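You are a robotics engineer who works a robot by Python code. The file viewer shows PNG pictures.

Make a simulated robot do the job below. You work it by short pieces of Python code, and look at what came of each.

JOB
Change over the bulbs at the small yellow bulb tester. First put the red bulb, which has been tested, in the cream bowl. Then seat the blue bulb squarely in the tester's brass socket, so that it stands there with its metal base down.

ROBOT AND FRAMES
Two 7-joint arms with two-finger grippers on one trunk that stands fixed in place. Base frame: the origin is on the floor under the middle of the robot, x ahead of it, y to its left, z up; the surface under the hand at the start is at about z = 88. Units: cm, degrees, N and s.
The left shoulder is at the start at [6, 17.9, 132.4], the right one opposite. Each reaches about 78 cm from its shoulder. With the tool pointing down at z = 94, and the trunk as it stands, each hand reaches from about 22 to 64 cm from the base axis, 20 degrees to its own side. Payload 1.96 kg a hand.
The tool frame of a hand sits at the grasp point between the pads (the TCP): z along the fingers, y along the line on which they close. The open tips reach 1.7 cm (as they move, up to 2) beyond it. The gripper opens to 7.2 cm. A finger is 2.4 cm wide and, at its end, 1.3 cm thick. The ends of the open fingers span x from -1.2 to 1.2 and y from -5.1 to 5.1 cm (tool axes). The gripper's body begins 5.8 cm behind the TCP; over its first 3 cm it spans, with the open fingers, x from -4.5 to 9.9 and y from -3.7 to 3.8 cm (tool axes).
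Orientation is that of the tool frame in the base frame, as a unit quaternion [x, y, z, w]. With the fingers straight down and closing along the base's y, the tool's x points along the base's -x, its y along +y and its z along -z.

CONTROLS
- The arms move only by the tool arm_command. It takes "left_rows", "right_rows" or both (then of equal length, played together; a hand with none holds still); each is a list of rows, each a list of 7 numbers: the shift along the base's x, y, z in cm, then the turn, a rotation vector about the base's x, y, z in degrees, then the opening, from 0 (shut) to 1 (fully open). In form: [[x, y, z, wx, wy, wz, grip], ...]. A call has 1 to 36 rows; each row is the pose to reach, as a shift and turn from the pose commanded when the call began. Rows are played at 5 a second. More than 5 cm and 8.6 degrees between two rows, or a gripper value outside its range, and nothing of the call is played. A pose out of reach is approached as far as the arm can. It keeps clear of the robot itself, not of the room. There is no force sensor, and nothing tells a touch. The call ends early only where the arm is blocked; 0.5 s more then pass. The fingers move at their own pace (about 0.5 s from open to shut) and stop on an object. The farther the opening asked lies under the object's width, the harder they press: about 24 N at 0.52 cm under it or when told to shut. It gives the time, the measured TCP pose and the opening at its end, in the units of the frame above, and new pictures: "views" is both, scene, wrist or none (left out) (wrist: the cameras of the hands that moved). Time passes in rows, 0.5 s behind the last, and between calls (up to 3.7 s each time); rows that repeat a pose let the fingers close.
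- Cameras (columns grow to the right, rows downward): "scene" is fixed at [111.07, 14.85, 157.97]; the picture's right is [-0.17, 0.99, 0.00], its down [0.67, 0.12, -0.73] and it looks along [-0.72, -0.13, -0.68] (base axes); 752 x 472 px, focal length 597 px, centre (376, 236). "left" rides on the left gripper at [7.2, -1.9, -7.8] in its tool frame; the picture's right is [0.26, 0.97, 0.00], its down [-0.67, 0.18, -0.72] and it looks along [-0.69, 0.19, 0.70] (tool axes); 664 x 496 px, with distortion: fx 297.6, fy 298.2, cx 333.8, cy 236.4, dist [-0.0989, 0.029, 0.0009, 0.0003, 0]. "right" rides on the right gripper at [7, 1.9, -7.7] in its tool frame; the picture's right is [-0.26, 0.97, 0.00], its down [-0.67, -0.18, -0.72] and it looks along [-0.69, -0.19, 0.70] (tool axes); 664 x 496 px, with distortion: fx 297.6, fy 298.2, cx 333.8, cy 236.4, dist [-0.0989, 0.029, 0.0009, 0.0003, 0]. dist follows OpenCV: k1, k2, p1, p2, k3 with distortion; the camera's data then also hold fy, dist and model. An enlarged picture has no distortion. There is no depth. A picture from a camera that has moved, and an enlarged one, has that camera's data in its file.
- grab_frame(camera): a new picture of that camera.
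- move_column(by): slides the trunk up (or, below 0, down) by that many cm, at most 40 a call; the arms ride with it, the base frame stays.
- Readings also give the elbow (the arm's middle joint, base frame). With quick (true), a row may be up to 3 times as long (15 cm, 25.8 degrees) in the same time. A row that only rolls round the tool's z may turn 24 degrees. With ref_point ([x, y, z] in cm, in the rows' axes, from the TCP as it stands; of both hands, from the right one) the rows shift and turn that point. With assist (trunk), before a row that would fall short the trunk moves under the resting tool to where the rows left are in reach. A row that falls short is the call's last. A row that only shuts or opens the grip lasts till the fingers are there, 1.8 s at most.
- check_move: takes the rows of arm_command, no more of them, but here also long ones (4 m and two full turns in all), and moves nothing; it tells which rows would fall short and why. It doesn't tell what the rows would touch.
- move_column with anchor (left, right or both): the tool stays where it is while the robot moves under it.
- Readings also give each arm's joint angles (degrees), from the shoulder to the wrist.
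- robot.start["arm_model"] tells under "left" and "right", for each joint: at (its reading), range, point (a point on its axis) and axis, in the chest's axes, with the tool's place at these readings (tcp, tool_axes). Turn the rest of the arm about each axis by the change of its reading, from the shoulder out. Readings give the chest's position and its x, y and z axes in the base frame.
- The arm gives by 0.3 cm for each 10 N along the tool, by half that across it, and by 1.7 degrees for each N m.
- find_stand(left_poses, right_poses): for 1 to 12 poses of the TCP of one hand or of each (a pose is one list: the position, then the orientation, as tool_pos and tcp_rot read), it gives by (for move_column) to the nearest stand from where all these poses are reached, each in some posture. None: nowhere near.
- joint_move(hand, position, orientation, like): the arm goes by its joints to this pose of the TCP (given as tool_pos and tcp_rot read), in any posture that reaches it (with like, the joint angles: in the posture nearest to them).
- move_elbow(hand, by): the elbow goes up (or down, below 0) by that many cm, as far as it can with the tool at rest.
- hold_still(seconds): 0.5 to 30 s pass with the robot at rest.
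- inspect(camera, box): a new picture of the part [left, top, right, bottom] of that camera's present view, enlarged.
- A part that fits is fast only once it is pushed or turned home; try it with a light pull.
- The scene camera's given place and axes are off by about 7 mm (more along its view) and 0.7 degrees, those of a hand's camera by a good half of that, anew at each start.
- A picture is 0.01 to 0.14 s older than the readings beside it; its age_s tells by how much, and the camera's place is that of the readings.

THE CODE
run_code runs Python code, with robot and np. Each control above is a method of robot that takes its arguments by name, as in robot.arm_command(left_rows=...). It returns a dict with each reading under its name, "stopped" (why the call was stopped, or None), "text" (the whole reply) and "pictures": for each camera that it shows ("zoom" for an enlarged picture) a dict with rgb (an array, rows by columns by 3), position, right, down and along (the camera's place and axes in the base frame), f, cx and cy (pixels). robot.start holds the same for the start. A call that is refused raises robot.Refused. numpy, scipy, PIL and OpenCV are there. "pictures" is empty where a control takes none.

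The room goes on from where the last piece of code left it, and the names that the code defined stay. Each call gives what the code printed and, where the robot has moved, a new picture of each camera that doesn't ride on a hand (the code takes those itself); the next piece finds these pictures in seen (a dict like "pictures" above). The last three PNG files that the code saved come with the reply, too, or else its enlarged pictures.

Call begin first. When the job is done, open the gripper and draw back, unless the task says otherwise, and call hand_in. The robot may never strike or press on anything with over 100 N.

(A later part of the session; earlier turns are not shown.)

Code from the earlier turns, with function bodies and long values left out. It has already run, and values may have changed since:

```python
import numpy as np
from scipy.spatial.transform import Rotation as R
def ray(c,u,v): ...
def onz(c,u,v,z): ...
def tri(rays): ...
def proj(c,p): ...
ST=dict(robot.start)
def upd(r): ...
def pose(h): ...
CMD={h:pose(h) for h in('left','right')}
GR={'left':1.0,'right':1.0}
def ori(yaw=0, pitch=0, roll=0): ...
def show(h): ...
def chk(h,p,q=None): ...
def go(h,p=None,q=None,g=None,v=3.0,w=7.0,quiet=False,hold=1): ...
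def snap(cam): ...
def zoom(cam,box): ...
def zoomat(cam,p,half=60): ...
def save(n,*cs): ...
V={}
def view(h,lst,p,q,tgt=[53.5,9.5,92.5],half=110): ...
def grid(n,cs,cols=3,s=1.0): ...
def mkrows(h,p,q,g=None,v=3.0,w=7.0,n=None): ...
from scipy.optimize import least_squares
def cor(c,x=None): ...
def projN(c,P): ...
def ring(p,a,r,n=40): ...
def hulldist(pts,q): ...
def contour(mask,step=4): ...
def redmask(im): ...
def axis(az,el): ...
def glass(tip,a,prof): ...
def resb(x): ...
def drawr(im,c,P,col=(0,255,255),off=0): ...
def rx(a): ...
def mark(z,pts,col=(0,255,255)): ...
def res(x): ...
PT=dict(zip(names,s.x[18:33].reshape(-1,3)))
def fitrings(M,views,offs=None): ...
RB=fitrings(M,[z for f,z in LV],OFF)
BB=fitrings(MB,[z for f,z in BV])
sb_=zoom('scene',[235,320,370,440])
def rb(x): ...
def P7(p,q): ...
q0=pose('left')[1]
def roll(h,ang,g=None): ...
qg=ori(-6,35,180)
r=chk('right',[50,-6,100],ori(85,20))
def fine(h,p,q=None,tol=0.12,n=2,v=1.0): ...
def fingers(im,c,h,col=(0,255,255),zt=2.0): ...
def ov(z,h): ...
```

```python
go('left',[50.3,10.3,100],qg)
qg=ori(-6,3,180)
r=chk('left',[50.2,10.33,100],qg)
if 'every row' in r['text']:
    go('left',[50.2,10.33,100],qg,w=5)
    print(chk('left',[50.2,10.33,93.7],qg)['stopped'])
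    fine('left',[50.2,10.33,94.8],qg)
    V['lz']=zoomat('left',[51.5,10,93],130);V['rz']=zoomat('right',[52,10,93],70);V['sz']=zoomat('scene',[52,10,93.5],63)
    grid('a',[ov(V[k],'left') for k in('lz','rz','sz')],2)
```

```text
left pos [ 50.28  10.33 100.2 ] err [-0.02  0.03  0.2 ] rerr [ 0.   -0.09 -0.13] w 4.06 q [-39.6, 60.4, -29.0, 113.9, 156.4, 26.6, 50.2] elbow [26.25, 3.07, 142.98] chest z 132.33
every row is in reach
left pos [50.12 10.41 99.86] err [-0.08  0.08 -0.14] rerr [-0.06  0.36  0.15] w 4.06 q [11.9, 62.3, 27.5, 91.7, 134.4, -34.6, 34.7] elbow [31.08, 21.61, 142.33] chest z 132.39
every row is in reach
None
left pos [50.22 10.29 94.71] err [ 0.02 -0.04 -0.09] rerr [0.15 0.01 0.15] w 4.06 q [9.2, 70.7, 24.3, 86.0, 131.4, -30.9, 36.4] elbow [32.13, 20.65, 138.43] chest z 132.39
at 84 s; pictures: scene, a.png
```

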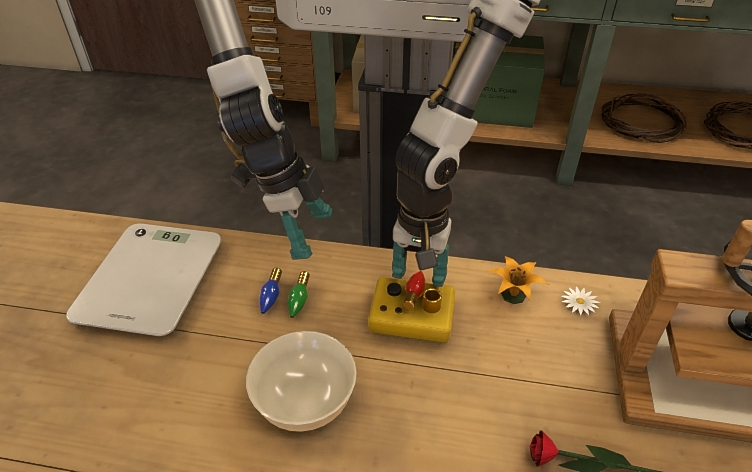

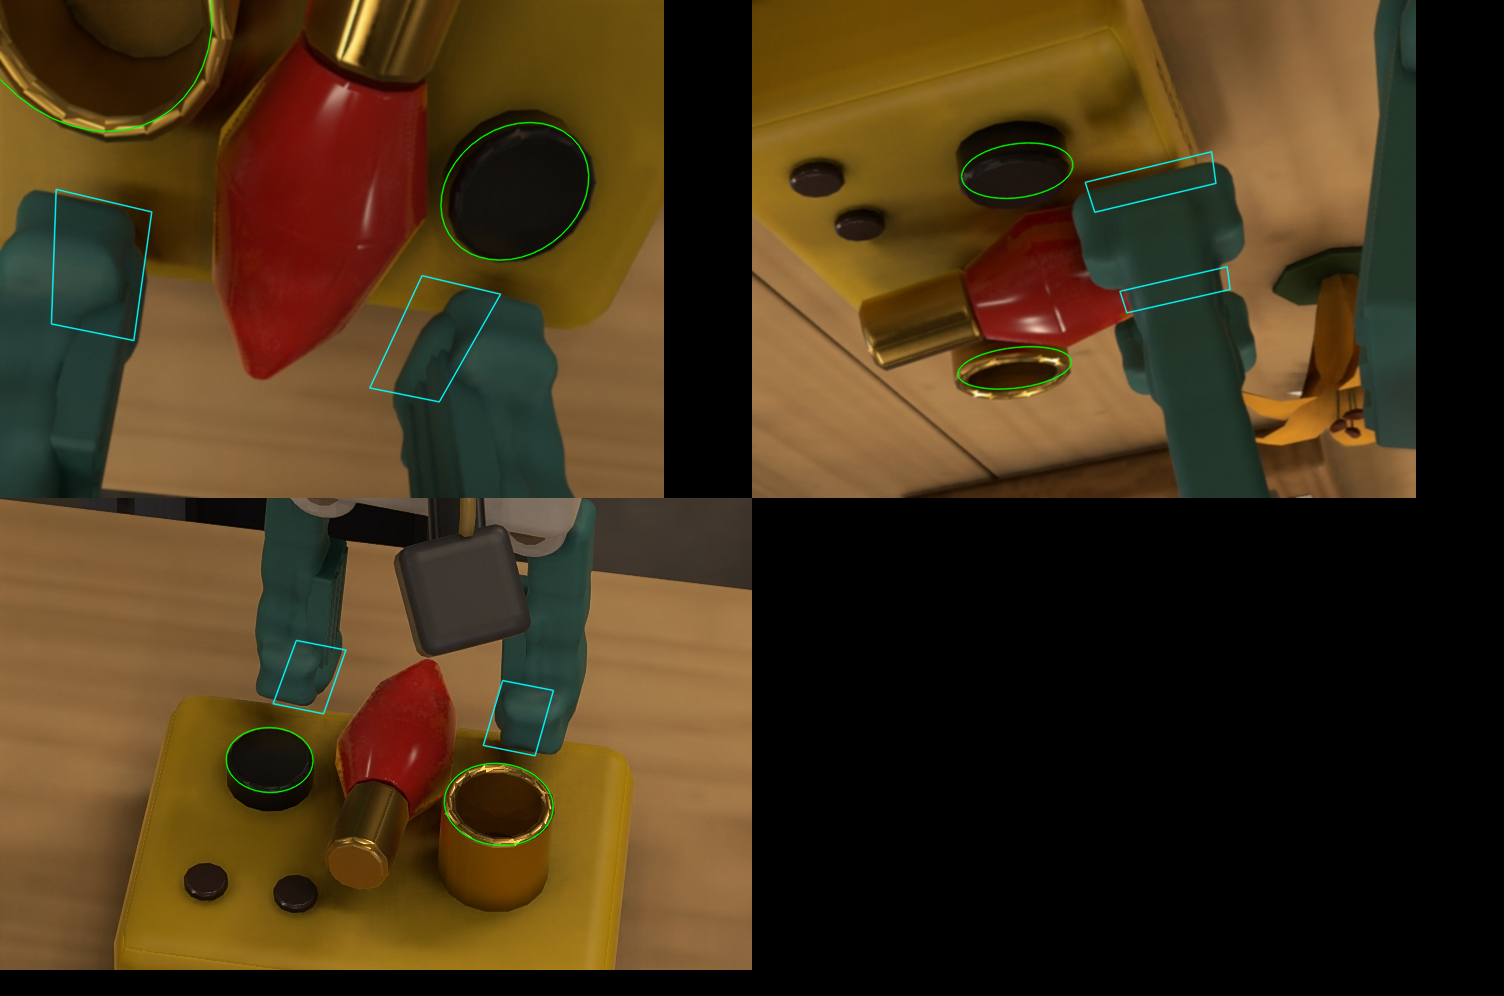

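```python
fine('left',[50.2,10.33,93.78],qg,v=0.4,tol=0.15)
V['lz']=zoomat('left',[51.5,10,93],130);V['rz']=zoomat('right',[51.5,8,92.5],56)
save('a',V['lz'],V['rz'])
```

```text
left pos [50.18 10.22 93.74] err [-0.02 -0.11 -0.04] rerr [ 0.06  0.13 -0.31] w 4.06 q [8.8, 72.3, 24.1, 84.7, 131.0, -30.5, 36.1] elbow [32.63, 20.62, 137.85] chest z 132.39
at 85 s; pictures: scene, a.png
```

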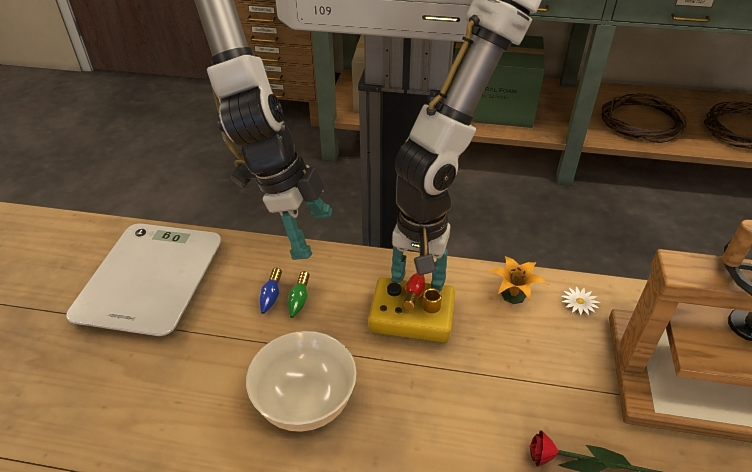

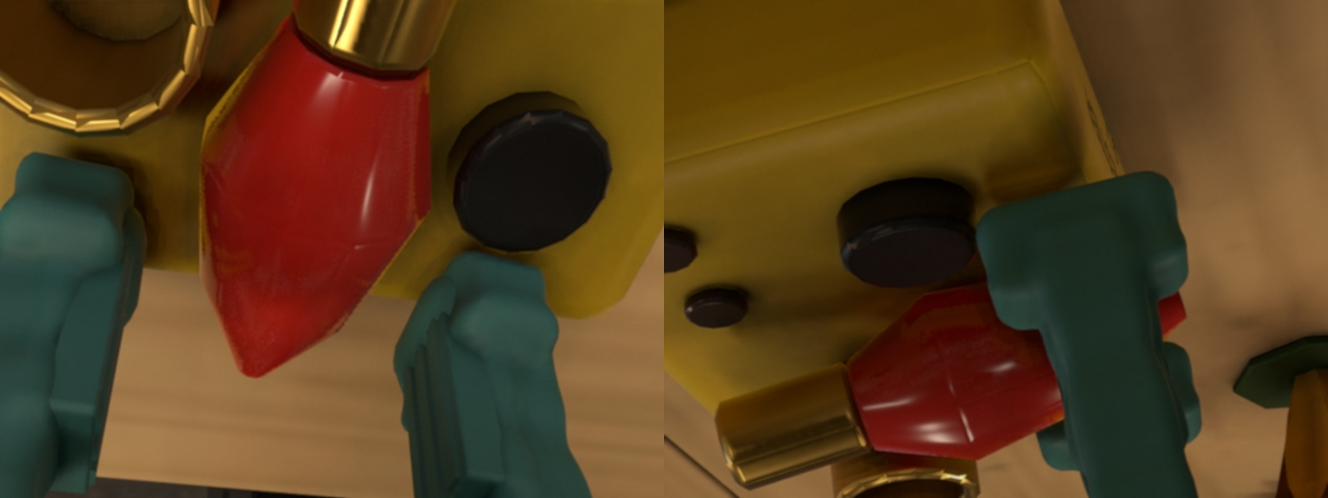

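```python
def grip(h,w,steps=None):
    g=w/7.2;g0=GR[h]
    gs=[g] if steps is None else [x/7.2 for x in steps]+[g]
    rows=[[0]*6+[x] for x in gs]+[[0]*6+[g]]*2
    r=upd(robot.arm_command(**{h+'_rows':rows}));GR[h]=g;show(h)
grip('left',2.0,[3.4,2.8,2.4])
V['lz']=zoomat('left',[51.5,10,93],130)
go('left',pose('left')[0]+[0,0,1.5],v=0.5)
V['lz2']=zoomat('left',[51.5,10,94.5],130);V['rz']=zoomat('right',[52.5,9,93.5],70)
grid('a',[V['lz'],V['lz2'],V['rz']],2)
```

```text
left pos [50.32 10.22 93.84] err [ 0.12 -0.11  0.06] rerr [ 0.27 -0.23 -0.19] w 2.33 q [8.7, 72.3, 24.0, 84.7, 130.8, -30.4, 36.4] elbow [32.63, 20.62, 137.85] chest z 132.39
left pos [50.24 10.4  95.47] err [-0.08  0.18  0.13] rerr [ 0.27 -0.23 -0.19] w 2.33 q [9.7, 69.4, 24.8, 87.2, 131.1, -31.1, 36.4] elbow [32.31, 20.61, 139.11] chest z 132.39
at 88 s; pictures: scene, a.png
```

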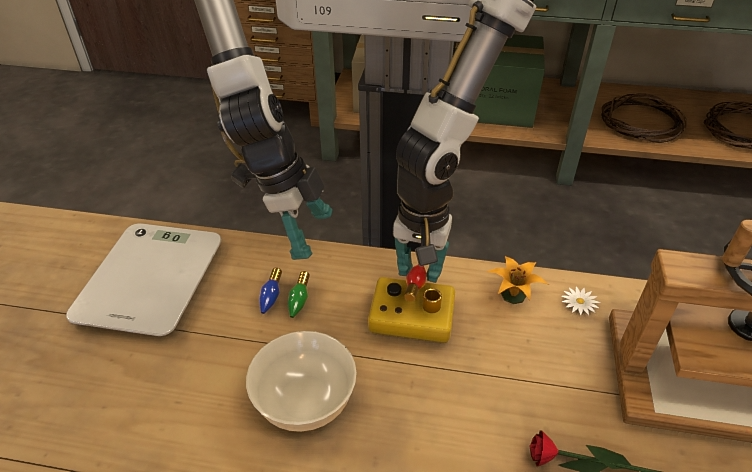

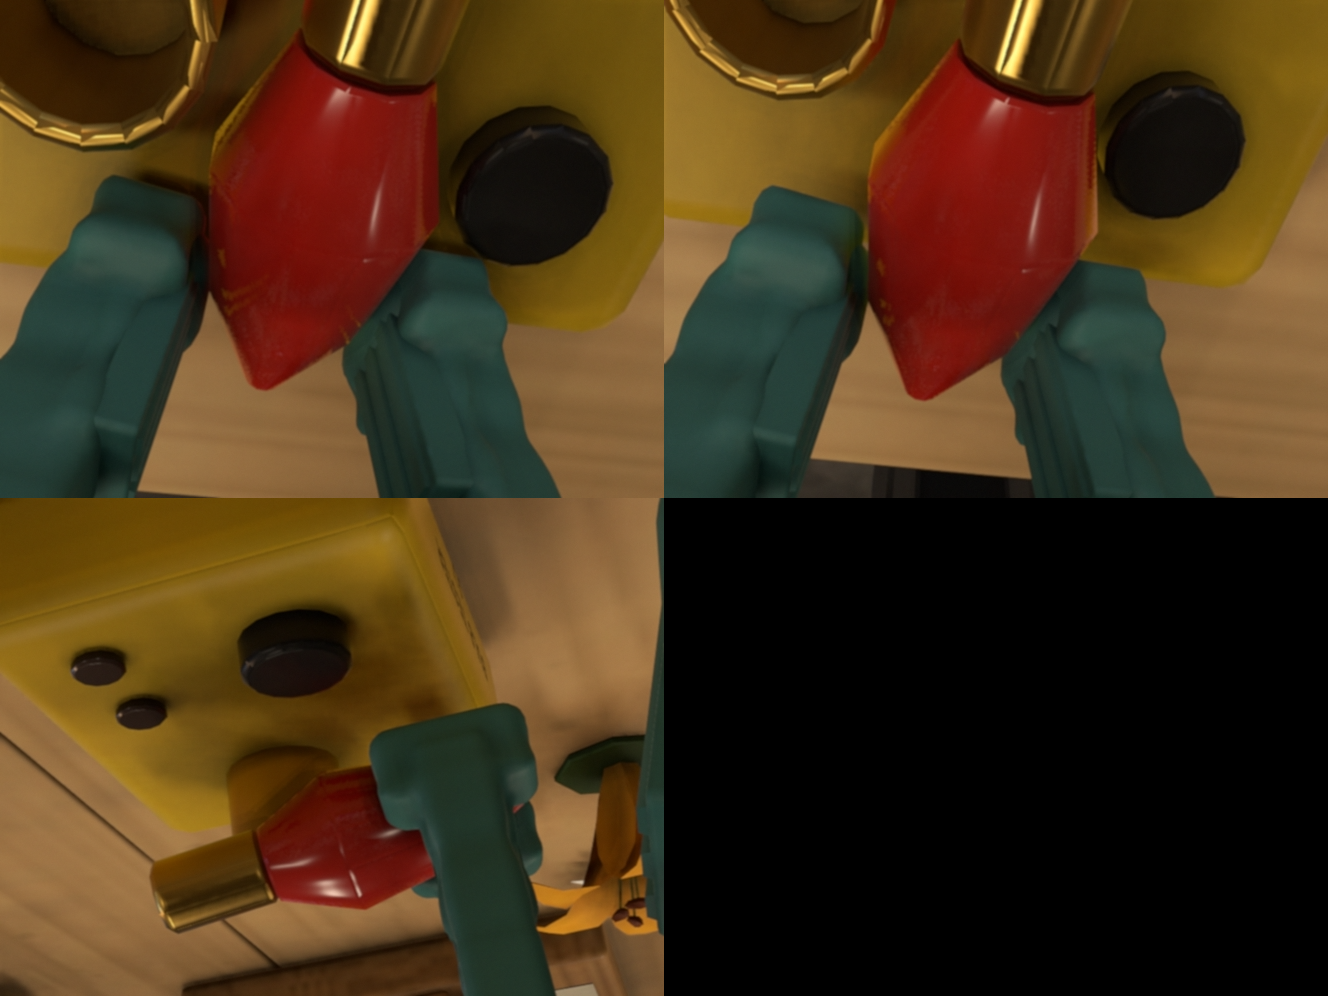

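```python
pg=np.array([50.25,10.25,93.8]);REDT={k:qg.inv().apply(v-pg) for k,v in RB.items()};print(REDT)
go('left',[50.2,10.3,102],v=1.5)
go('right',[46,-16,110],ori(40,20))
go('right',[40,-24,122],ori(0,20))
BC=np.array([70.32,-2.27])
for nm,pts in dict(bot=[(385,222),(290,295),(478,300)],mid=[(385,118),(201,282),(556,262),(260,170),(500,170)]).items():
    sb=least_squares(lambda x:[np.linalg.norm(onz(cor(sb_),u,v,x[0])[:2]-BC)-x[1] for u,v in pts],[90,4]);print(nm,sb.x,sb.fun)
r=upd(robot.move_column(by=-20,anchor='left'));print(r['text']);CMD['right']=pose('right')
save('a',snap('left'))
```

```text
{'tip': array([-1.47, -0.08,  1.25]), 'c2': array([ 0.48, -0.09,  1.08]), 'wide': array([ 2.5 , -0.08,  0.96]), 'neck': array([ 4.17, -0.06,  0.72]), 'end': array([ 6.4 , -0.07,  0.51])}
left pos [ 50.16  10.03 101.89] err [-0.04 -0.27 -0.11] rerr [-0.3   0.15  0.26] w 2.33 q [13.9, 59.7, 30.3, 93.5, 134.2, -36.5, 35.0] elbow [30.42, 21.92, 143.45] chest z 132.39
right pos [ 46.06 -16.19 109.98] err [ 0.06 -0.19 -0.02] rerr [ 0.01 -0.01  0.4 ] w 7.18 q [27.2, 34.3, 25.2, 120.3, 3.2, 14.3, -51.1] elbow [22.21, -24.57, 153.16] chest z 132.39
right pos [ 39.85 -23.7  122.07] err [-0.15  0.3   0.07] rerr [ 0.29  0.3  -0.3 ] w 7.18 q [28.2, -0.3, 16.2, 135.2, 9.5, 26.0, -19.5] elbow [9.28, -18.42, 159.36] chest z 132.5
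bot [88.48  3.17] [-0.06  0.15 -0.08]
mid [90.66  5.76] [ 0.16  0.17  0.05  0.1  -0.48]
time: 97.4
left_tool_pos: [50.17, 10.03, 101.97]
left_tcp_rot: [0.998, -0.05, 0.026, 0.005]
left_width: 2.33
left_joint angles: [24.7, 35.1, 45.1, 95.5, 151.3, -58.3, 23.7]
left_elbow: [22.97, 23.08, 133.26]
right_tool_pos: [39.78, -23.77, 102.11]
right_tcp_rot: [0.002, 0.985, 0.001, 0.171]
right_width: 7.18
right_joint angles: [29.6, -0.1, 17.5, 135.2, 9.4, 25.9, -19.5]
right_elbow: [8.93, -18.69, 139.48]
trunk travel left (down, up): [-66.9, 32.1]
chest position: [0.22, 0.01, 112.53]
chest axes: [[1.0, 0.0, -0.0017], [0.0, 1.0, 0.0002], [0.0017, -0.0002, 1.0]]
at 97 s; pictures: scene, a.png
```

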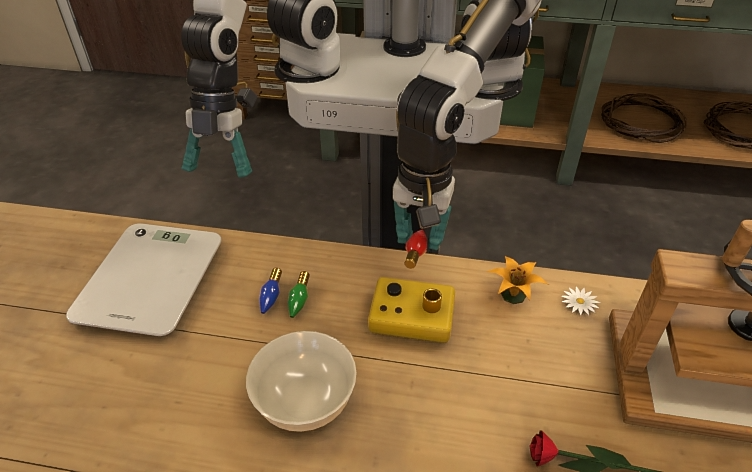

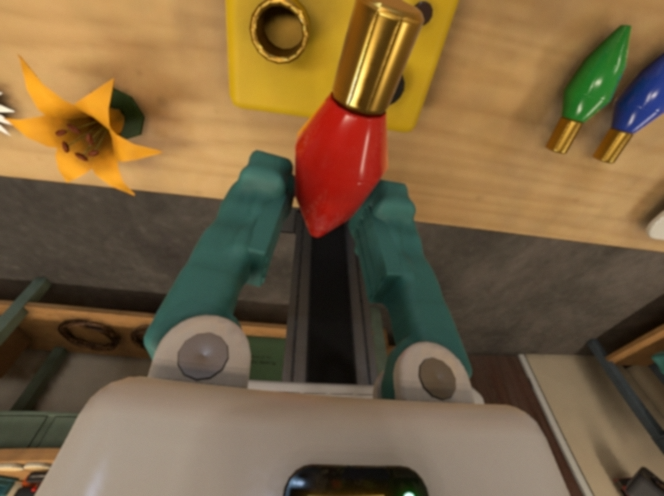

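```python
from scipy.optimize import minimize
def boxpts(x,y,z,n=5):
    g=np.stack(np.meshgrid(np.linspace(*x,n),np.linspace(*y,n),np.linspace(*z,n)),-1).reshape(-1,3);return g
def handpts(w):
    P=[boxpts((-1.35,1.35),(sg*w/2,sg*(w/2+1.7)),(-1,1.9),3) for sg in(1,-1)]+[boxpts((-1.0,1.0),(sg*w/2,sg*(w/2+1.9)),(-5.8,-1),4) for sg in(1,-1)]
    P+=[boxpts((-4.5,9.9),(-3.7,3.8),(-8.8,-5.8),9)]
    return np.vstack(P)
prof=dict(tip=0.28,c2=1.18,wide=1.46,neck=0.76,end=0.76)
ax=REDT['end']-REDT['tip'];ax/=np.linalg.norm(ax)
BP=np.vstack([ring(REDT[k],ax,r_,12) for k,r_ in prof.items()])
poly=np.array([[0,88.5],[3.17,88.5],[5.76,90.7],[6.65,93.5],[7.0,93.5],[7.0,88.1],[30,88.1]])
def sd(P):
    r=np.linalg.norm(P[:,:2]-BC,axis=1);Q=np.c_[r,P[:,2]];d=np.full(len(Q),1e9)
    for a,b in zip(poly[:-1],poly[1:]):
        t=np.clip((Q-a)@(b-a)/((b-a)@(b-a)),0,1);d=np.minimum(d,np.linalg.norm(Q-a-np.outer(t,b-a),axis=1))
    return d*np.where(Q[:,1]>np.interp(r,poly[:,0]+np.arange(7)*1e-6,poly[:,1]),1,-1)
HP=handpts(3.4);com=REDT['wide']+0.4*ax
for rl in (180,150,135,120,105,90,210,225,240,255,270):
    f=lambda x:(x[:3],ori(x[3],x[4],rl))
    cons=[dict(type='ineq',fun=lambda x:sd(f(x)[0]+f(x)[1].apply(HP))-0.5),dict(type='ineq',fun=lambda x:sd(f(x)[0]+f(x)[1].apply(BP))-0.25),
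      dict(type='ineq',fun=lambda x:57.6-np.linalg.norm(f(x)[0]-f(x)[1].apply([0,0,18.8])-[6,17.85,112.5]))]
    o=minimize(lambda x:(f(x)[0]+f(x)[1].apply(com))[2],[69,-2,94,-17,38],constraints=cons,method='SLSQP')
    print(rl,o.success,o.x,'com',f(o.x)[0]+f(o.x)[1].apply(com),'axis',f(o.x)[1].apply(ax))
```

```text
180 True [ 69.82  -2.12  91.74 -17.    30.15] com [72.68 -2.91 92.4 ] axis [ 0.78 -0.24  0.58]
150 True [ 68.79  -2.91  92.01 -24.41  27.61] com [71.79 -2.61 92.34] axis [0.86 0.15 0.48]
135 True [ 68.88  -3.18  92.26 -24.56  28.19] com [71.75 -2.18 92.39] axis [0.82 0.4  0.41]
120 True [ 69.34  -2.76  92.42 -21.42  29.1 ] com [71.81 -0.99 92.28] axis [0.68 0.66 0.32]
105 True [ 69.57  -2.55  92.45 -20.41  29.61] com [71.52 -0.27 91.98] axis [0.5  0.84 0.21]
90 True [ 69.89  -2.98  92.39 -22.09  31.3 ] com [71.36 -0.45 91.56] axis [0.33 0.94 0.08]
210 True [ 69.42  -0.87  92.01 -10.32  27.61] com [71.82 -2.71 92.38] axis [ 0.62 -0.62  0.48]
225 True [69.65 -0.29 92.26 -6.32 28.06] com [71.71 -2.52 92.43] axis [ 0.5  -0.76  0.41]
240 True [ 69.73  -1.55  92.42 -14.08  29.11] com [70.85 -4.37 92.35] axis [ 0.17 -0.93  0.32]
255 True [ 69.86  -1.63  92.45 -16.95  29.6 ] com [70.18 -4.62 92.05] axis [-0.11 -0.97  0.21]
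270 True [ 70.35  -1.45  92.39 -12.74  31.25] com [70.25 -4.4  91.64] axis [-0.27 -0.96  0.08]
at 97 s; pictures: none, as the robot has not moved
```

```python
for rl in (90,80,70,60):
    f=lambda x:(x[:3],ori(x[3],x[4],rl))
    cons=[dict(type='ineq',fun=lambda x:sd(f(x)[0]+f(x)[1].apply(HP))-0.35),dict(type='ineq',fun=lambda x:sd(f(x)[0]+f(x)[1].apply(BP))-0.25),
      dict(type='ineq',fun=lambda x:57.2-np.linalg.norm(f(x)[0]-f(x)[1].apply([0,0,18.8])-[6,17.85,112.5]))]
    o=minimize(lambda x:(f(x)[0]+f(x)[1].apply(com))[2],[69,-2,94,-17,38],constraints=cons,method='SLSQP')
    print(rl,o.success,o.x,'com',f(o.x)[0]+f(o.x)[1].apply(com),'axis',f(o.x)[1].apply(ax))
qm=ori(-15,20,135)
r=chk('left',[59,4,102],qm)
if 'every row' in r['text']:
    go('left',[59,4,102],qm,v=2,w=5)
    qb=ori(-21,34,80)
    r=chk('left',[69.6,-3.2,100],qb)
save('a',snap('left'))
```

```text
90 True [ 69.77  -2.96  92.28 -22.06  32.4 ] com [71.25 -0.44 91.45] axis [0.33 0.94 0.08]
80 True [ 69.96  -3.29  92.41 -23.36  33.5 ] com [71.1  -0.7  91.32] axis [ 0.21  0.98 -0.02]
70 True [ 70.58  -3.81  92.59 -24.51  36.53] com [71.42 -1.23 91.21] axis [ 0.09  0.99 -0.13]
60 True [ 69.57  -1.11  92.82 -16.94  29.4 ] com [69.46  1.51 91.27] axis [-0.21  0.96 -0.16]
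every row is in reach
left pos [ 59.19   3.99 102.1 ] err [ 0.19 -0.01  0.1 ] rerr [-0.09  0.09 -0.48] w 2.33 q [12.8, 44.1, 40.8, 81.1, 142.6, -46.9, 66.0] elbow [26.38, 20.32, 130.07] chest z 112.32
every row is in reach
at 99 s; pictures: scene, a.png
```

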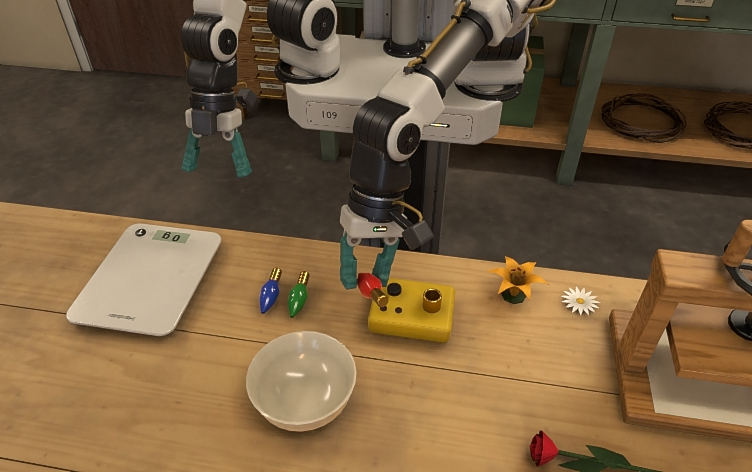

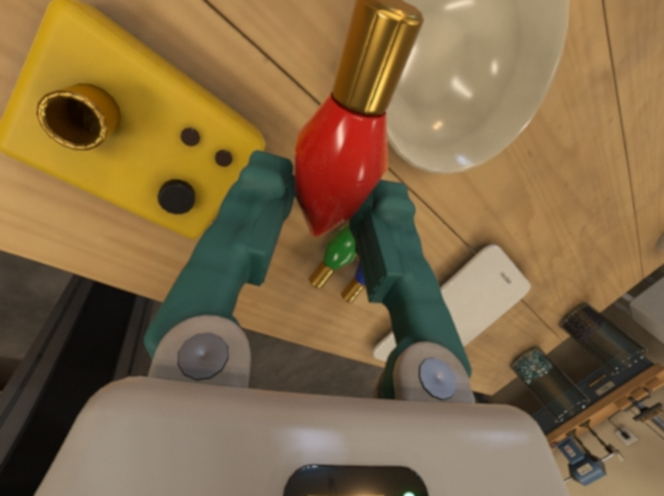

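```python
qb=ori(-23,33.5,80)
go('left',[69.0,-3.0,100],qb,v=2,w=5)
r=chk('left',[69.95,-3.3,92.5],qb)
fine('left',[69.7,-3.25,94.6],qb,tol=0.25)
def ovb(z):
    im=z['rgb'].copy();c=cor(z)
    for r_,z_ in poly[1:5]: drawr(im,c,ring(np.r_[BC,z_],np.array([0,0,1.]),r_),(0,255,0))
    return im
save('a',ovb(snap('left')),ovb(zoomat('scene',[70,-2,94],85)))
```

```text
left pos [68.83 -2.97 99.9 ] err [-0.17  0.03 -0.1 ] rerr [0.23 0.15 0.09] w 2.33 q [-2.5, 63.9, 35.2, 50.2, 141.1, -40.6, 110.6] elbow [31.53, 15.06, 121.85] chest z 112.32
every row is in reach
left pos [69.67 -3.32 94.66] err [-0.03 -0.07  0.06] rerr [-0.19  0.28  0.12] w 2.33 q [-4.1, 72.0, 34.7, 44.5, 139.8, -37.7, 109.4] elbow [32.39, 14.19, 118.38] chest z 112.32
at 104 s; pictures: scene, a.png
```

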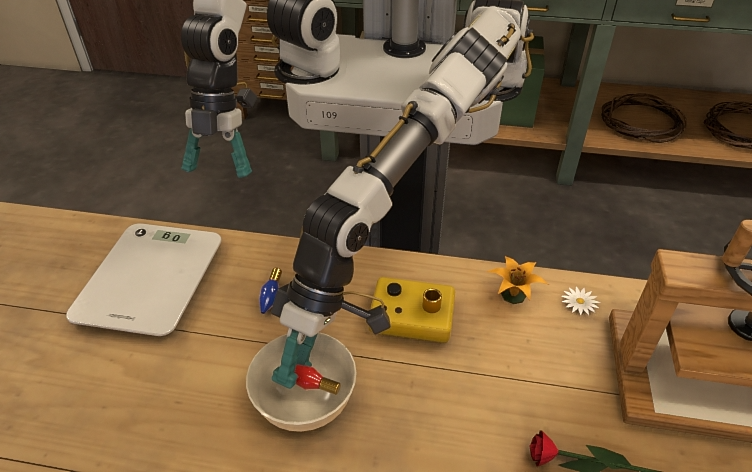

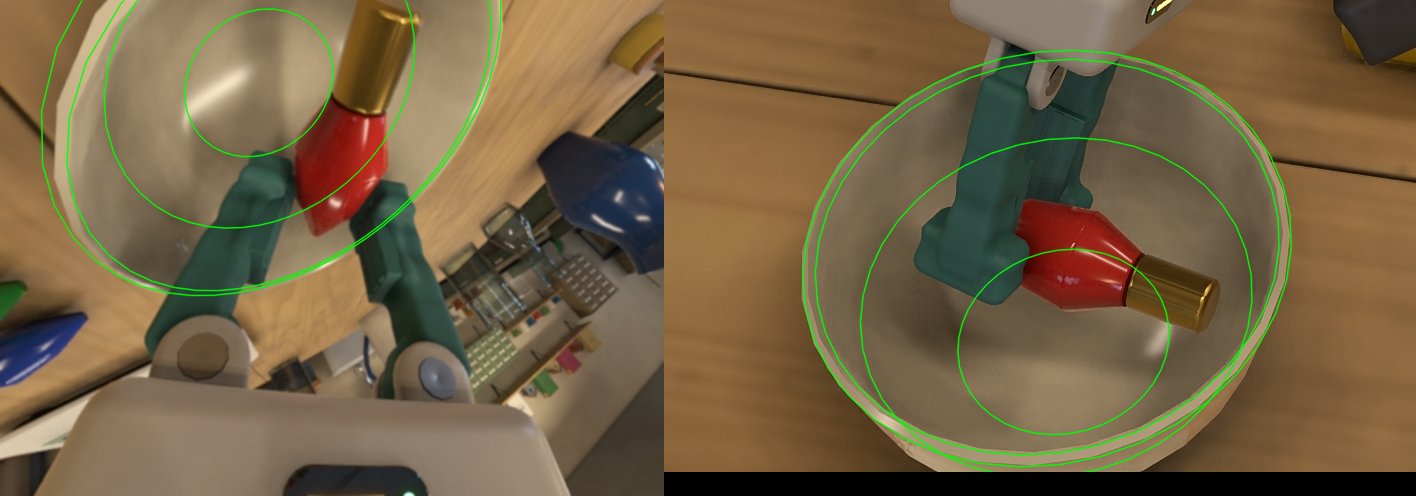

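```python
fine('left',[70.05,-3.4,92.5],qb,v=0.5,tol=0.2)
a1=zoomat('scene',[70,-2,93],85);b1=snap('left')
grip('left',3.5,[2.5,2.85,3.2])
robot.hold_still(seconds=1)
grid('a',[b1,a1,snap('left'),zoomat('scene',[70,-2,93],85)],2)
```

```text
left pos [70.07 -3.26 92.38] err [ 0.02  0.14 -0.12] rerr [-0.1  -0.24  0.19] w 2.33 q [-5.1, 75.7, 34.4, 41.3, 139.1, -36.4, 108.9] elbow [32.72, 13.56, 116.29] chest z 112.32
left pos [70.15 -3.39 92.4 ] err [ 0.1   0.01 -0.1 ] rerr [-0.08 -0.09  0.18] w 3.49 q [-5.3, 76.1, 34.6, 40.5, 139.2, -36.9, 108.5] elbow [32.7, 13.45, 116.08] chest z 112.32
at 108 s; pictures: scene, a.png
```

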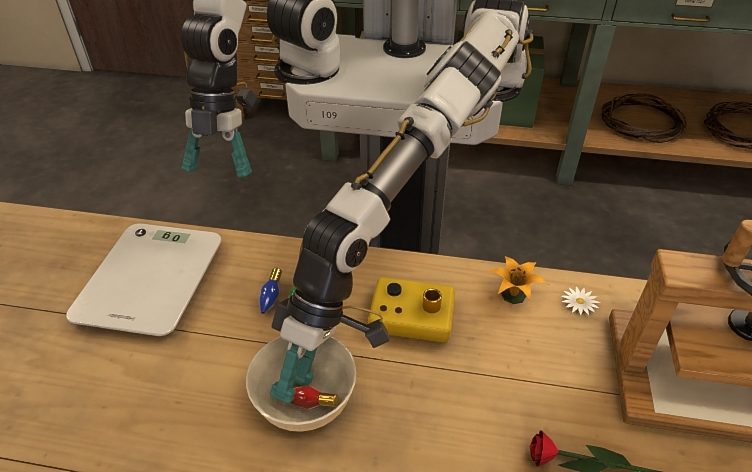

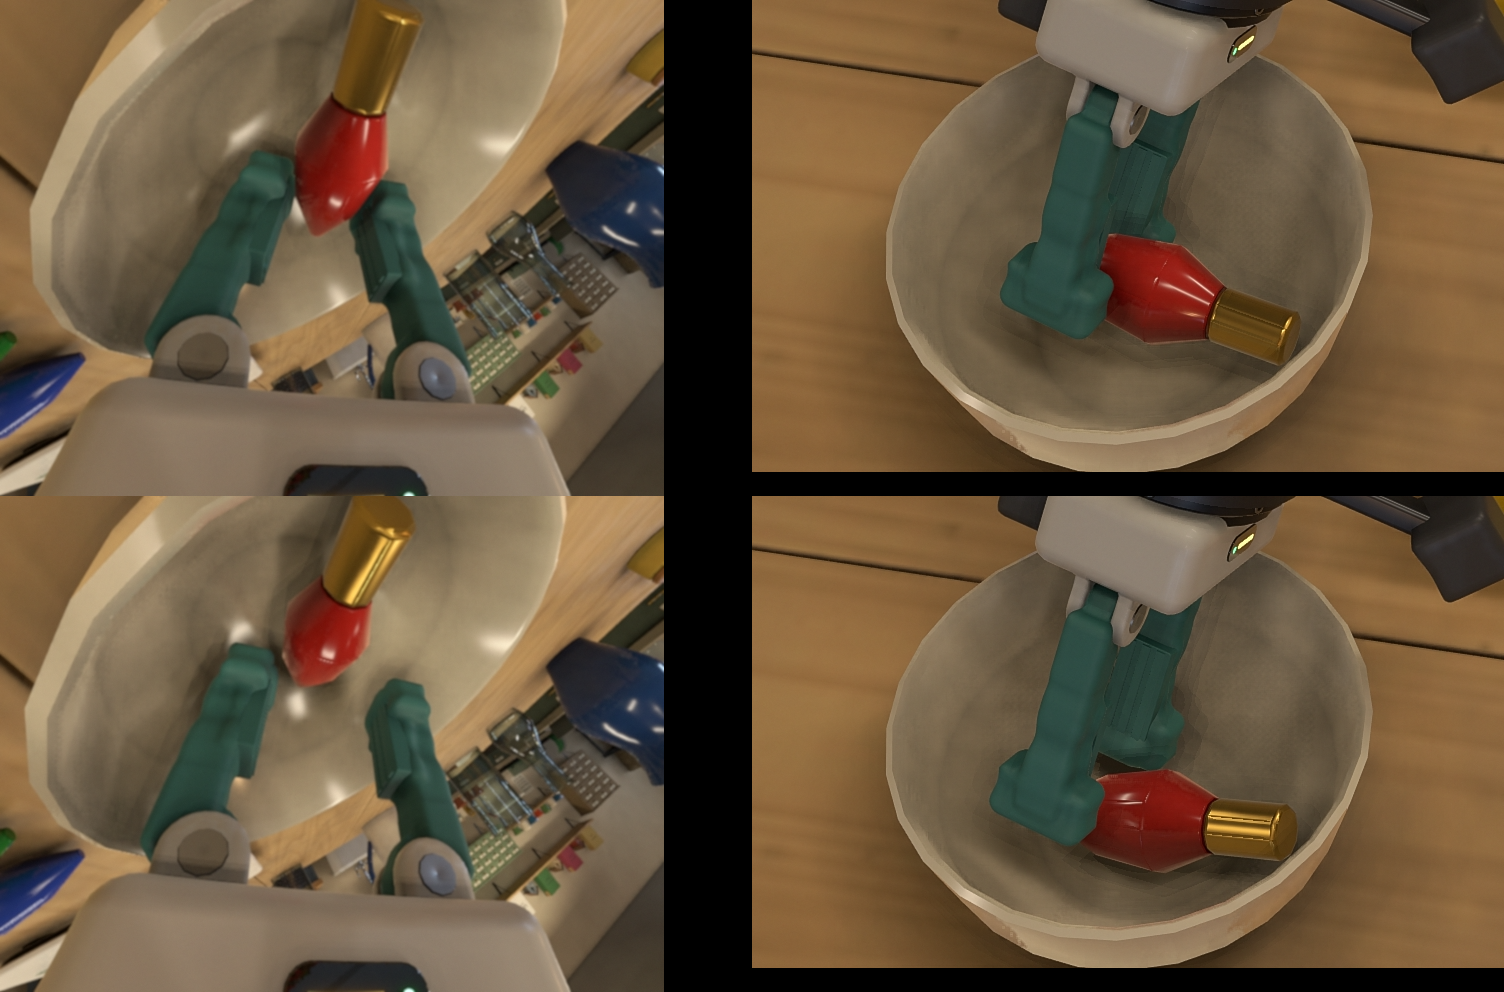

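```python
go('left',[68.6,-2.8,96],qb,v=1)
go('left',[66,-1.5,102],qb,v=2)
go('left',[52,14,106],ori(-10,10,120),v=3)
r=upd(robot.move_column(by=17));CMD['left']=pose('left');CMD['right']=pose('right');show('left');show('right')
save('a',zoomat('scene',[70,-2,93],85))
```

```text
left pos [68.52 -2.75 95.99] err [-0.08  0.05 -0.01] rerr [-0.06 -0.07  0.11] w 3.49 q [-1.5, 66.1, 34.3, 53.7, 138.7, -35.2, 112.9] elbow [31.81, 15.19, 120.88] chest z 112.32
left pos [ 65.89  -1.52 102.08] err [-0.11 -0.02  0.08] rerr [ 0.05 -0.13 -0.29] w 3.49 q [3.9, 53.8, 37.1, 66.4, 140.1, -36.3, 114.4] elbow [29.49, 17.64, 125.97] chest z 112.32
left pos [ 51.79  14.02 105.95] err [-0.21  0.02 -0.05] rerr [-0.04 -0.22  0.14] w 3.49 q [38.9, 33.0, 56.3, 96.3, 147.2, -57.0, 76.8] elbow [20.11, 25.93, 133.78] chest z 112.3
left pos [ 51.85  14.13 122.78] err [0. 0. 0.] rerr [0. 0. 0.] w 3.49 q [39.3, 33.3, 56.9, 96.4, 146.7, -57.2, 77.1] elbow [20.6, 26.21, 150.88] chest z 129.26
right pos [ 39.92 -23.69 118.97] err [0. 0. 0.] rerr [0. 0. 0.] w 7.18 q [30.6, -0.4, 18.5, 135.0, 9.4, 26.2, -19.6] elbow [9.3, -18.52, 156.31] chest z 129.26
at 116 s; pictures: scene, a.png
```

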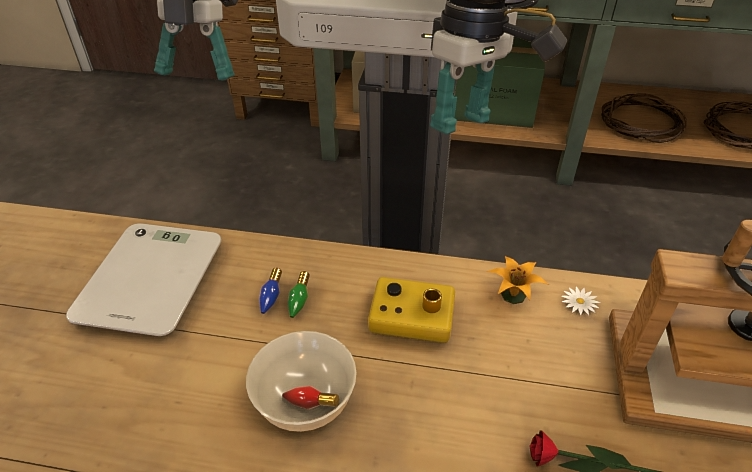

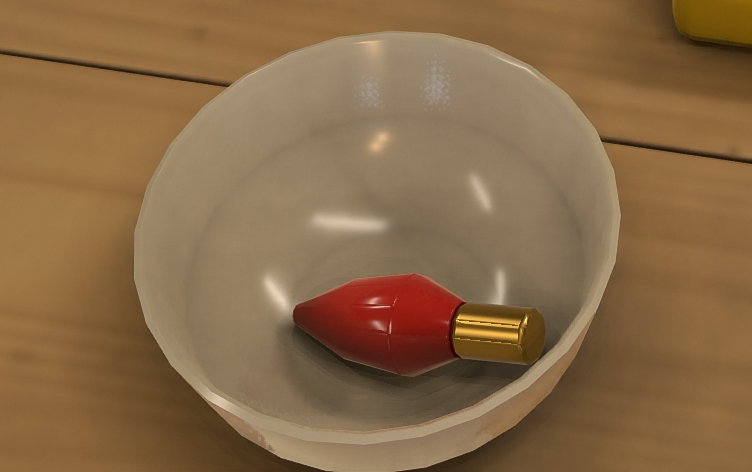

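```python
go('left',[46,20,118],ori(-10,5,120))
r=upd(robot.joint_move(hand='left',position=[44,20,114],orientation=list(ori(0,0).as_quat()),like=[5,30,0,115,0,35,-5]));CMD['left']=pose('left');show('left')
qr=ori(-0.4,0)
go('right',[50.7,-12,102],qr,g=2.7/7.2)
fine('right',[50.7,-11.99,93.5],qr,v=2)
def ovbulb(im,c,B,col=(0,255,0)):
    a=B['end']-B['tip'];a=a/np.linalg.norm(a)
    for s_,r_ in [(0,.27),(1.96,1.18),(3.95,1.46),(5.63,.76),(7.9,.76)]: drawr(im,c,ring(B['tip']+a*s_,a,r_),col)
    return im
z=zoomat('right',[52,-11,90],130);zs=zoomat('scene',[52,-11,91.5],63)
save('a',*[ovbulb(fingers(k['rgb'].copy(),cor(k),'right'),cor(k),BB) for k in(z,zs)])
```

```text
left pos [ 45.92  19.97 118.02] err [-0.08 -0.03  0.02] rerr [0.07 0.13 0.1 ] w 3.49 q [54.2, 31.8, 60.7, 110.9, 145.2, -52.1, 72.9] elbow [17.78, 28.79, 151.39] chest z 129.39
left pos [ 44.15  20.12 113.92] err [0. 0. 0.] rerr [0. 0. 0.] w 3.49 q [5.2, 22.8, 2.3, 113.0, -1.6, 44.2, -2.3] elbow [19.75, 19.01, 152.69] chest z 129.39
right pos [ 50.77 -11.96 102.15] err [0.07 0.04 0.15] rerr [-0.23 -0.11  0.06] w 2.67 q [1.4, 51.3, 11.8, 92.0, -15.5, 38.0, 18.5] elbow [29.11, -17.44, 143.58] chest z 129.32
right pos [ 50.41 -12.07  93.66] err [-0.29 -0.08  0.16] rerr [ 0.23 -0.   -0.4 ] w 2.67 q [-0.1, 65.1, 9.3, 85.4, -16.3, 30.7, 18.9] elbow [31.74, -17.35, 137.64] chest z 129.32
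at 126 s; pictures: scene, a.png
```

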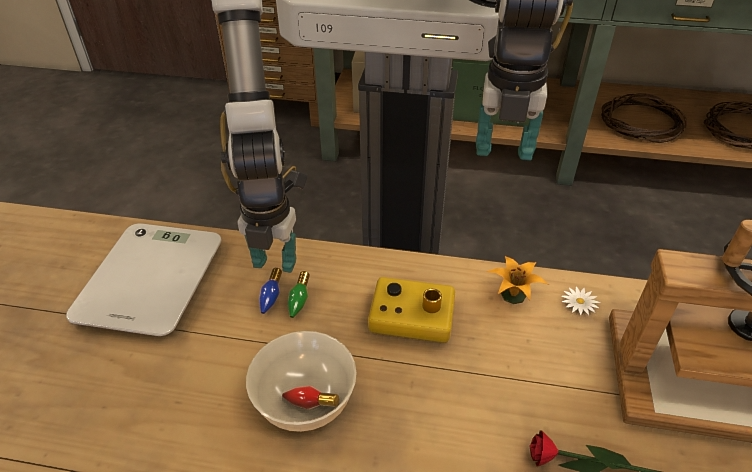

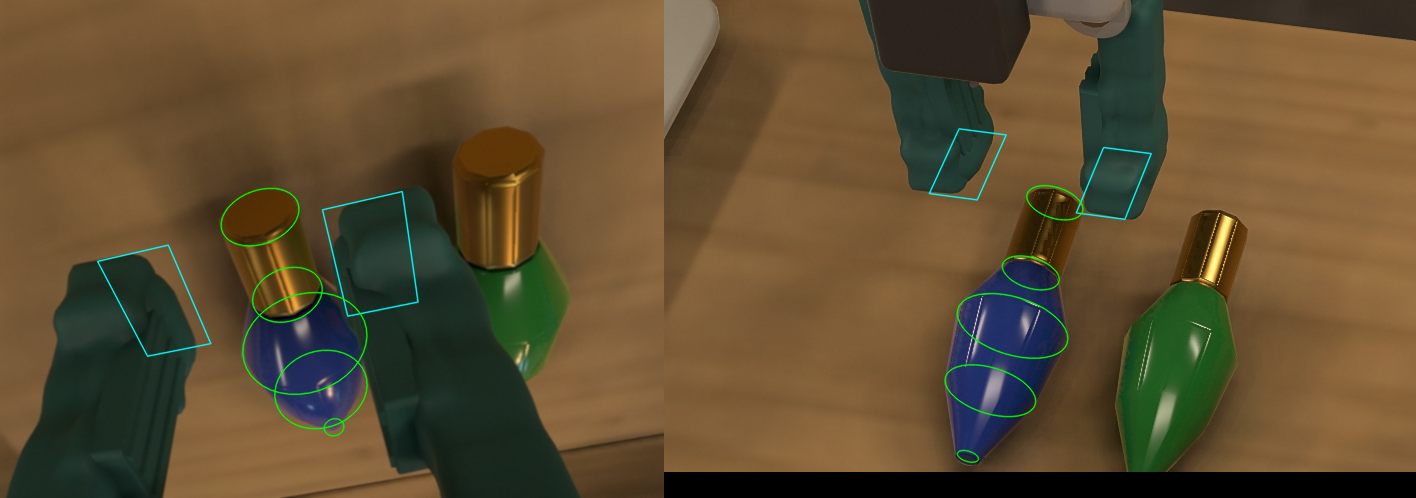

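```python
go('right',[50.7,-12.02,91.6],qr,v=0.7,hold=2)
go('right',[50.7,-12.02,90.5],qr,v=0.5,hold=2)
z=zoomat('right',[52,-11,90],150);zs=zoomat('scene',[52,-11,91],63)
save('a',z,zs)
```

```text
right pos [ 50.72 -11.98  91.58] err [ 0.02  0.04 -0.02] rerr [-0.34  0.12  0.06] w 2.67 q [-1.0, 69.2, 8.7, 81.6, -16.7, 30.4, 18.9] elbow [32.42, -16.88, 136.18] chest z 129.32
right pos [ 50.72 -12.04  90.54] err [ 0.02 -0.02  0.04] rerr [0.23 0.11 0.17] w 2.67 q [-0.7, 71.2, 8.9, 80.1, -16.6, 30.0, 18.3] elbow [32.6, -17.04, 134.67] chest z 129.32
at 128 s; pictures: scene, a.png
```

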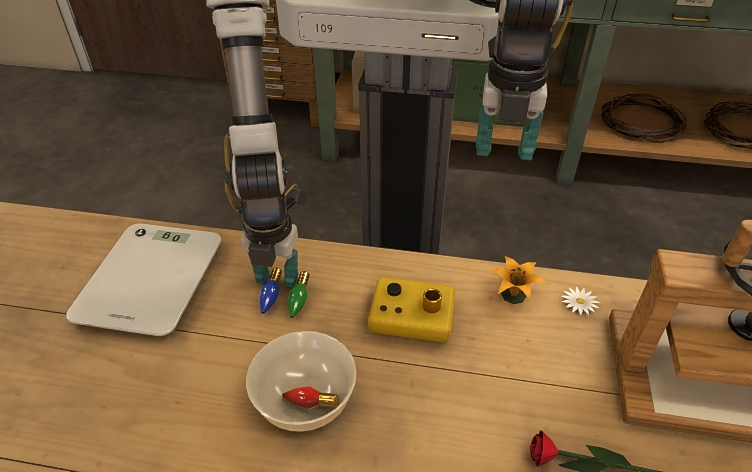

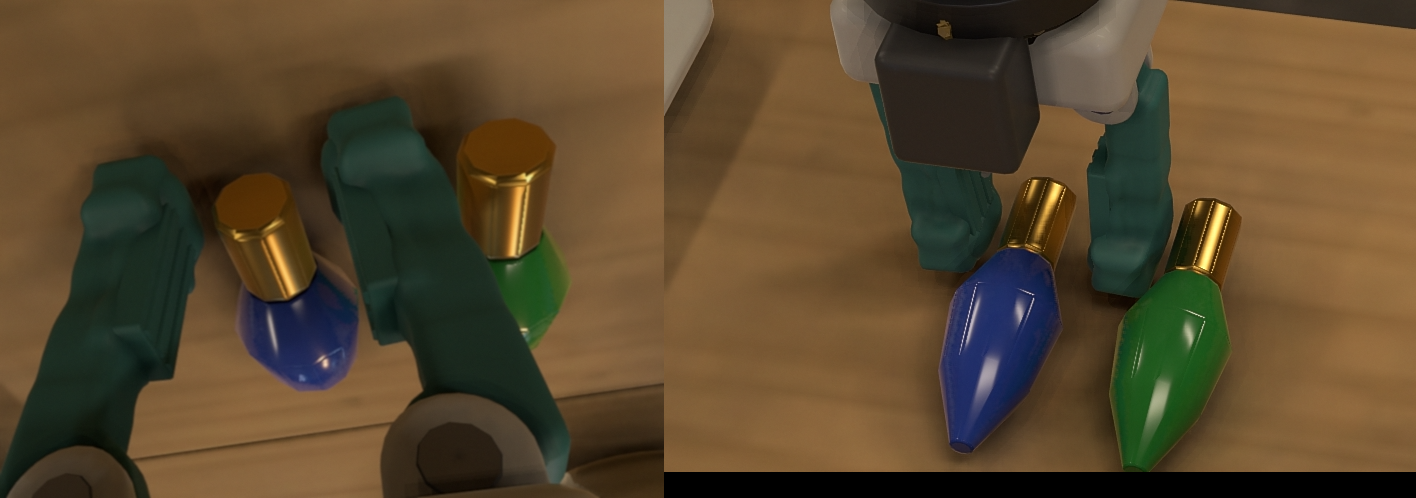

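```python
pgr=pose('right')
grip('right',0.85,[2.1,1.6,1.2])
z0=zoom('right',[200,90,500,315])
go('right',pose('right')[0]+[0,0,2],v=0.7)
z=zoom('right',[200,90,500,315]);zs=zoomat('scene',[52,-11,92],63)
grid('a',[z0,z,zs],2)
```

```text
right pos [ 50.74 -12.04  90.51] err [ 0.04 -0.02  0.01] rerr [0.23 0.11 0.17] w 1.33 q [-0.7, 71.2, 8.9, 80.1, -16.6, 29.9, 18.3] elbow [32.6, -17.04, 134.67] chest z 129.32
right pos [ 50.74 -12.09  92.47] err [ 0.   -0.05 -0.04] rerr [0.23 0.11 0.17] w 1.33 q [-0.2, 67.3, 9.1, 83.2, -16.3, 30.6, 18.2] elbow [31.99, -17.14, 136.76] chest z 129.32
at 132 s; pictures: scene, a.png
```

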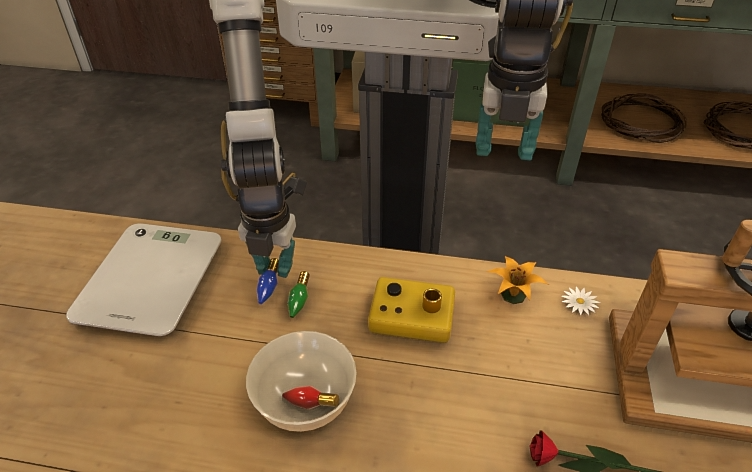

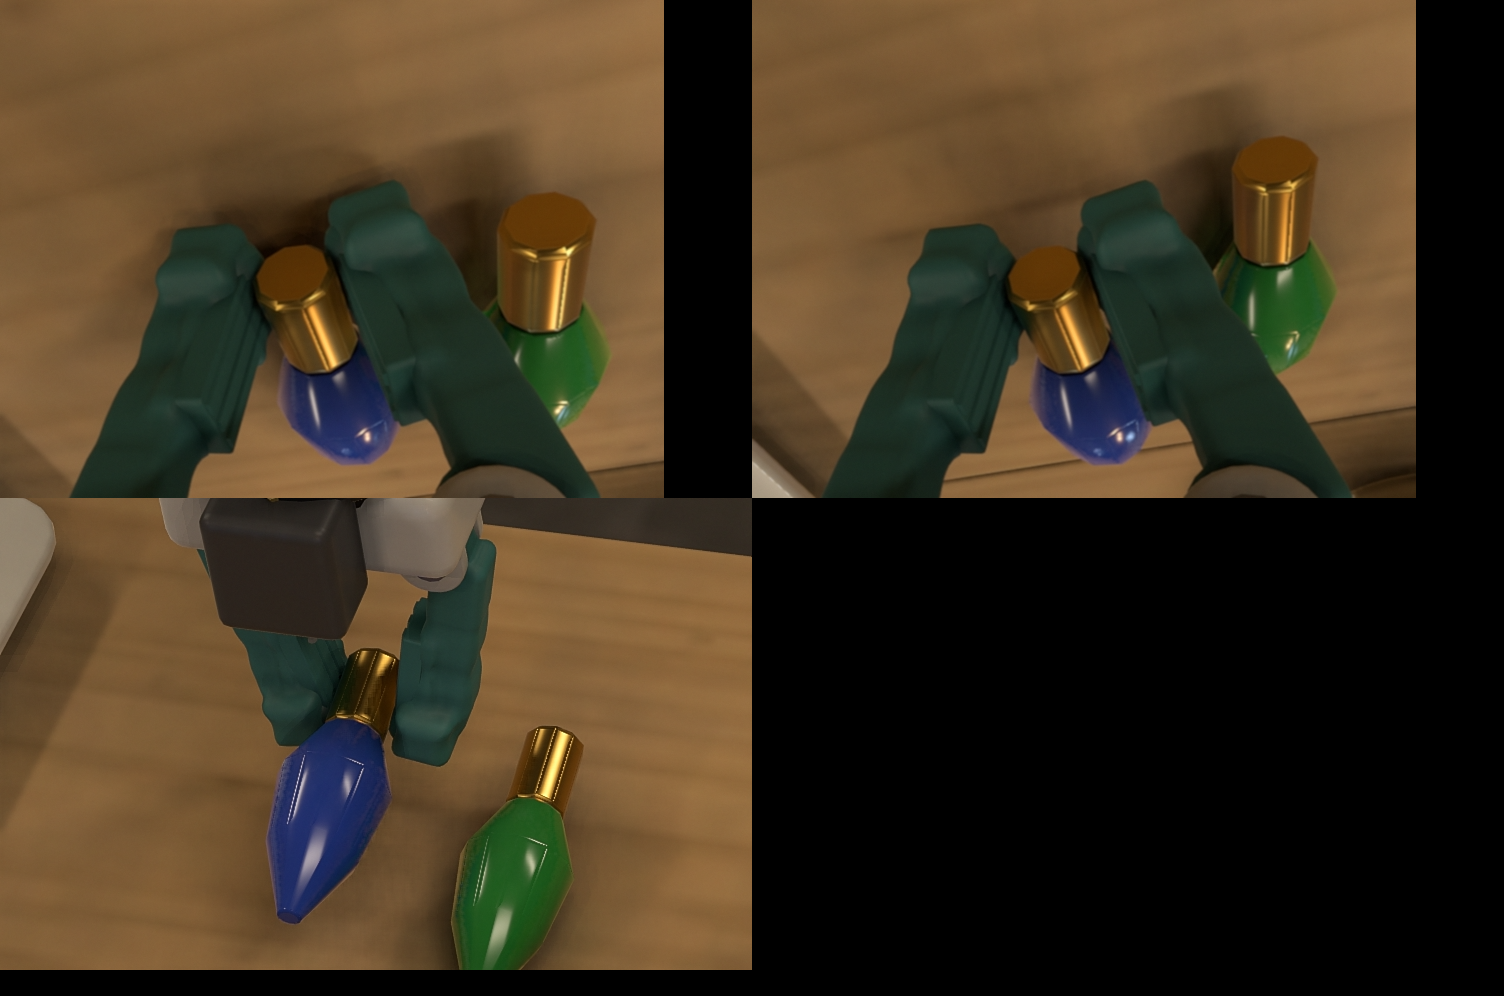

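```python
BT={k:pgr[1].inv().apply(v-pgr[0]) for k,v in BB.items()};print(BT)
go('right',[50.7,-12,103],qr,v=2)
qh=ori(75,68);ph=np.array([50,-2,103.])
r=chk('right',ph,qh)
if 'every row' in r['text']:
    go('right',ph,qh,v=2,w=5)
def bulbw(h,T):
    p,q=pose(h);return {k:p+q.apply(v) for k,v in T.items()}
B=bulbw('right',BT);u=B['tip']-B['end'];u/=np.linalg.norm(u);print(B,u)
def minrot(a,b):
    c=np.cross(a,b);return R.from_rotvec(c/np.linalg.norm(c)*np.arctan2(np.linalg.norm(c),a@b))
ql=minrot(np.array([0,0,1.]),u)*ori(0,0)
chk('left',B['wide']+u*9,ql)
save('a',zoom('right',[200,90,500,315]))
```

```text
{'tip': array([-7.14,  0.02,  1.46]), 'wide': array([-3.25,  0.02,  0.96]), 'neck': array([-1.62,  0.02,  0.72]), 'end': array([0.67, 0.05, 0.37])}
right pos [ 50.65 -11.98 102.94] err [-0.05  0.02 -0.06] rerr [-0.23  0.   -0.52] w 1.33 q [1.0, 49.8, 11.0, 92.8, -13.9, 38.6, 17.9] elbow [28.73, -17.58, 144.3] chest z 129.32
every row is in reach
right pos [ 50.05  -2.2  103.02] err [ 0.05 -0.2   0.02] rerr [ 0.34 -0.28 -0.05] w 1.33 q [60.0, 111.7, 72.8, 97.5, -44.9, 30.9, -79.3] elbow [21.11, -37.61, 118.63] chest z 129.29
{'tip': array([ 51.04,   1.66, 109.12]), 'wide': array([ 50.56,  -0.18, 105.69]), 'neck': array([ 50.35,  -0.97, 104.26]), 'end': array([ 50.03,  -2.09, 102.26])} [0.13 0.48 0.87]
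left hand would fall short: row 6 (row 6: joint 6 at its end (1 is at the shoulder); short by 2.6 cm and 4.0 degrees; another posture of the arm reaches the last pose; with assist the robot looks for a place from which the rows are in reach)
at 138 s; pictures: scene, a.png
```

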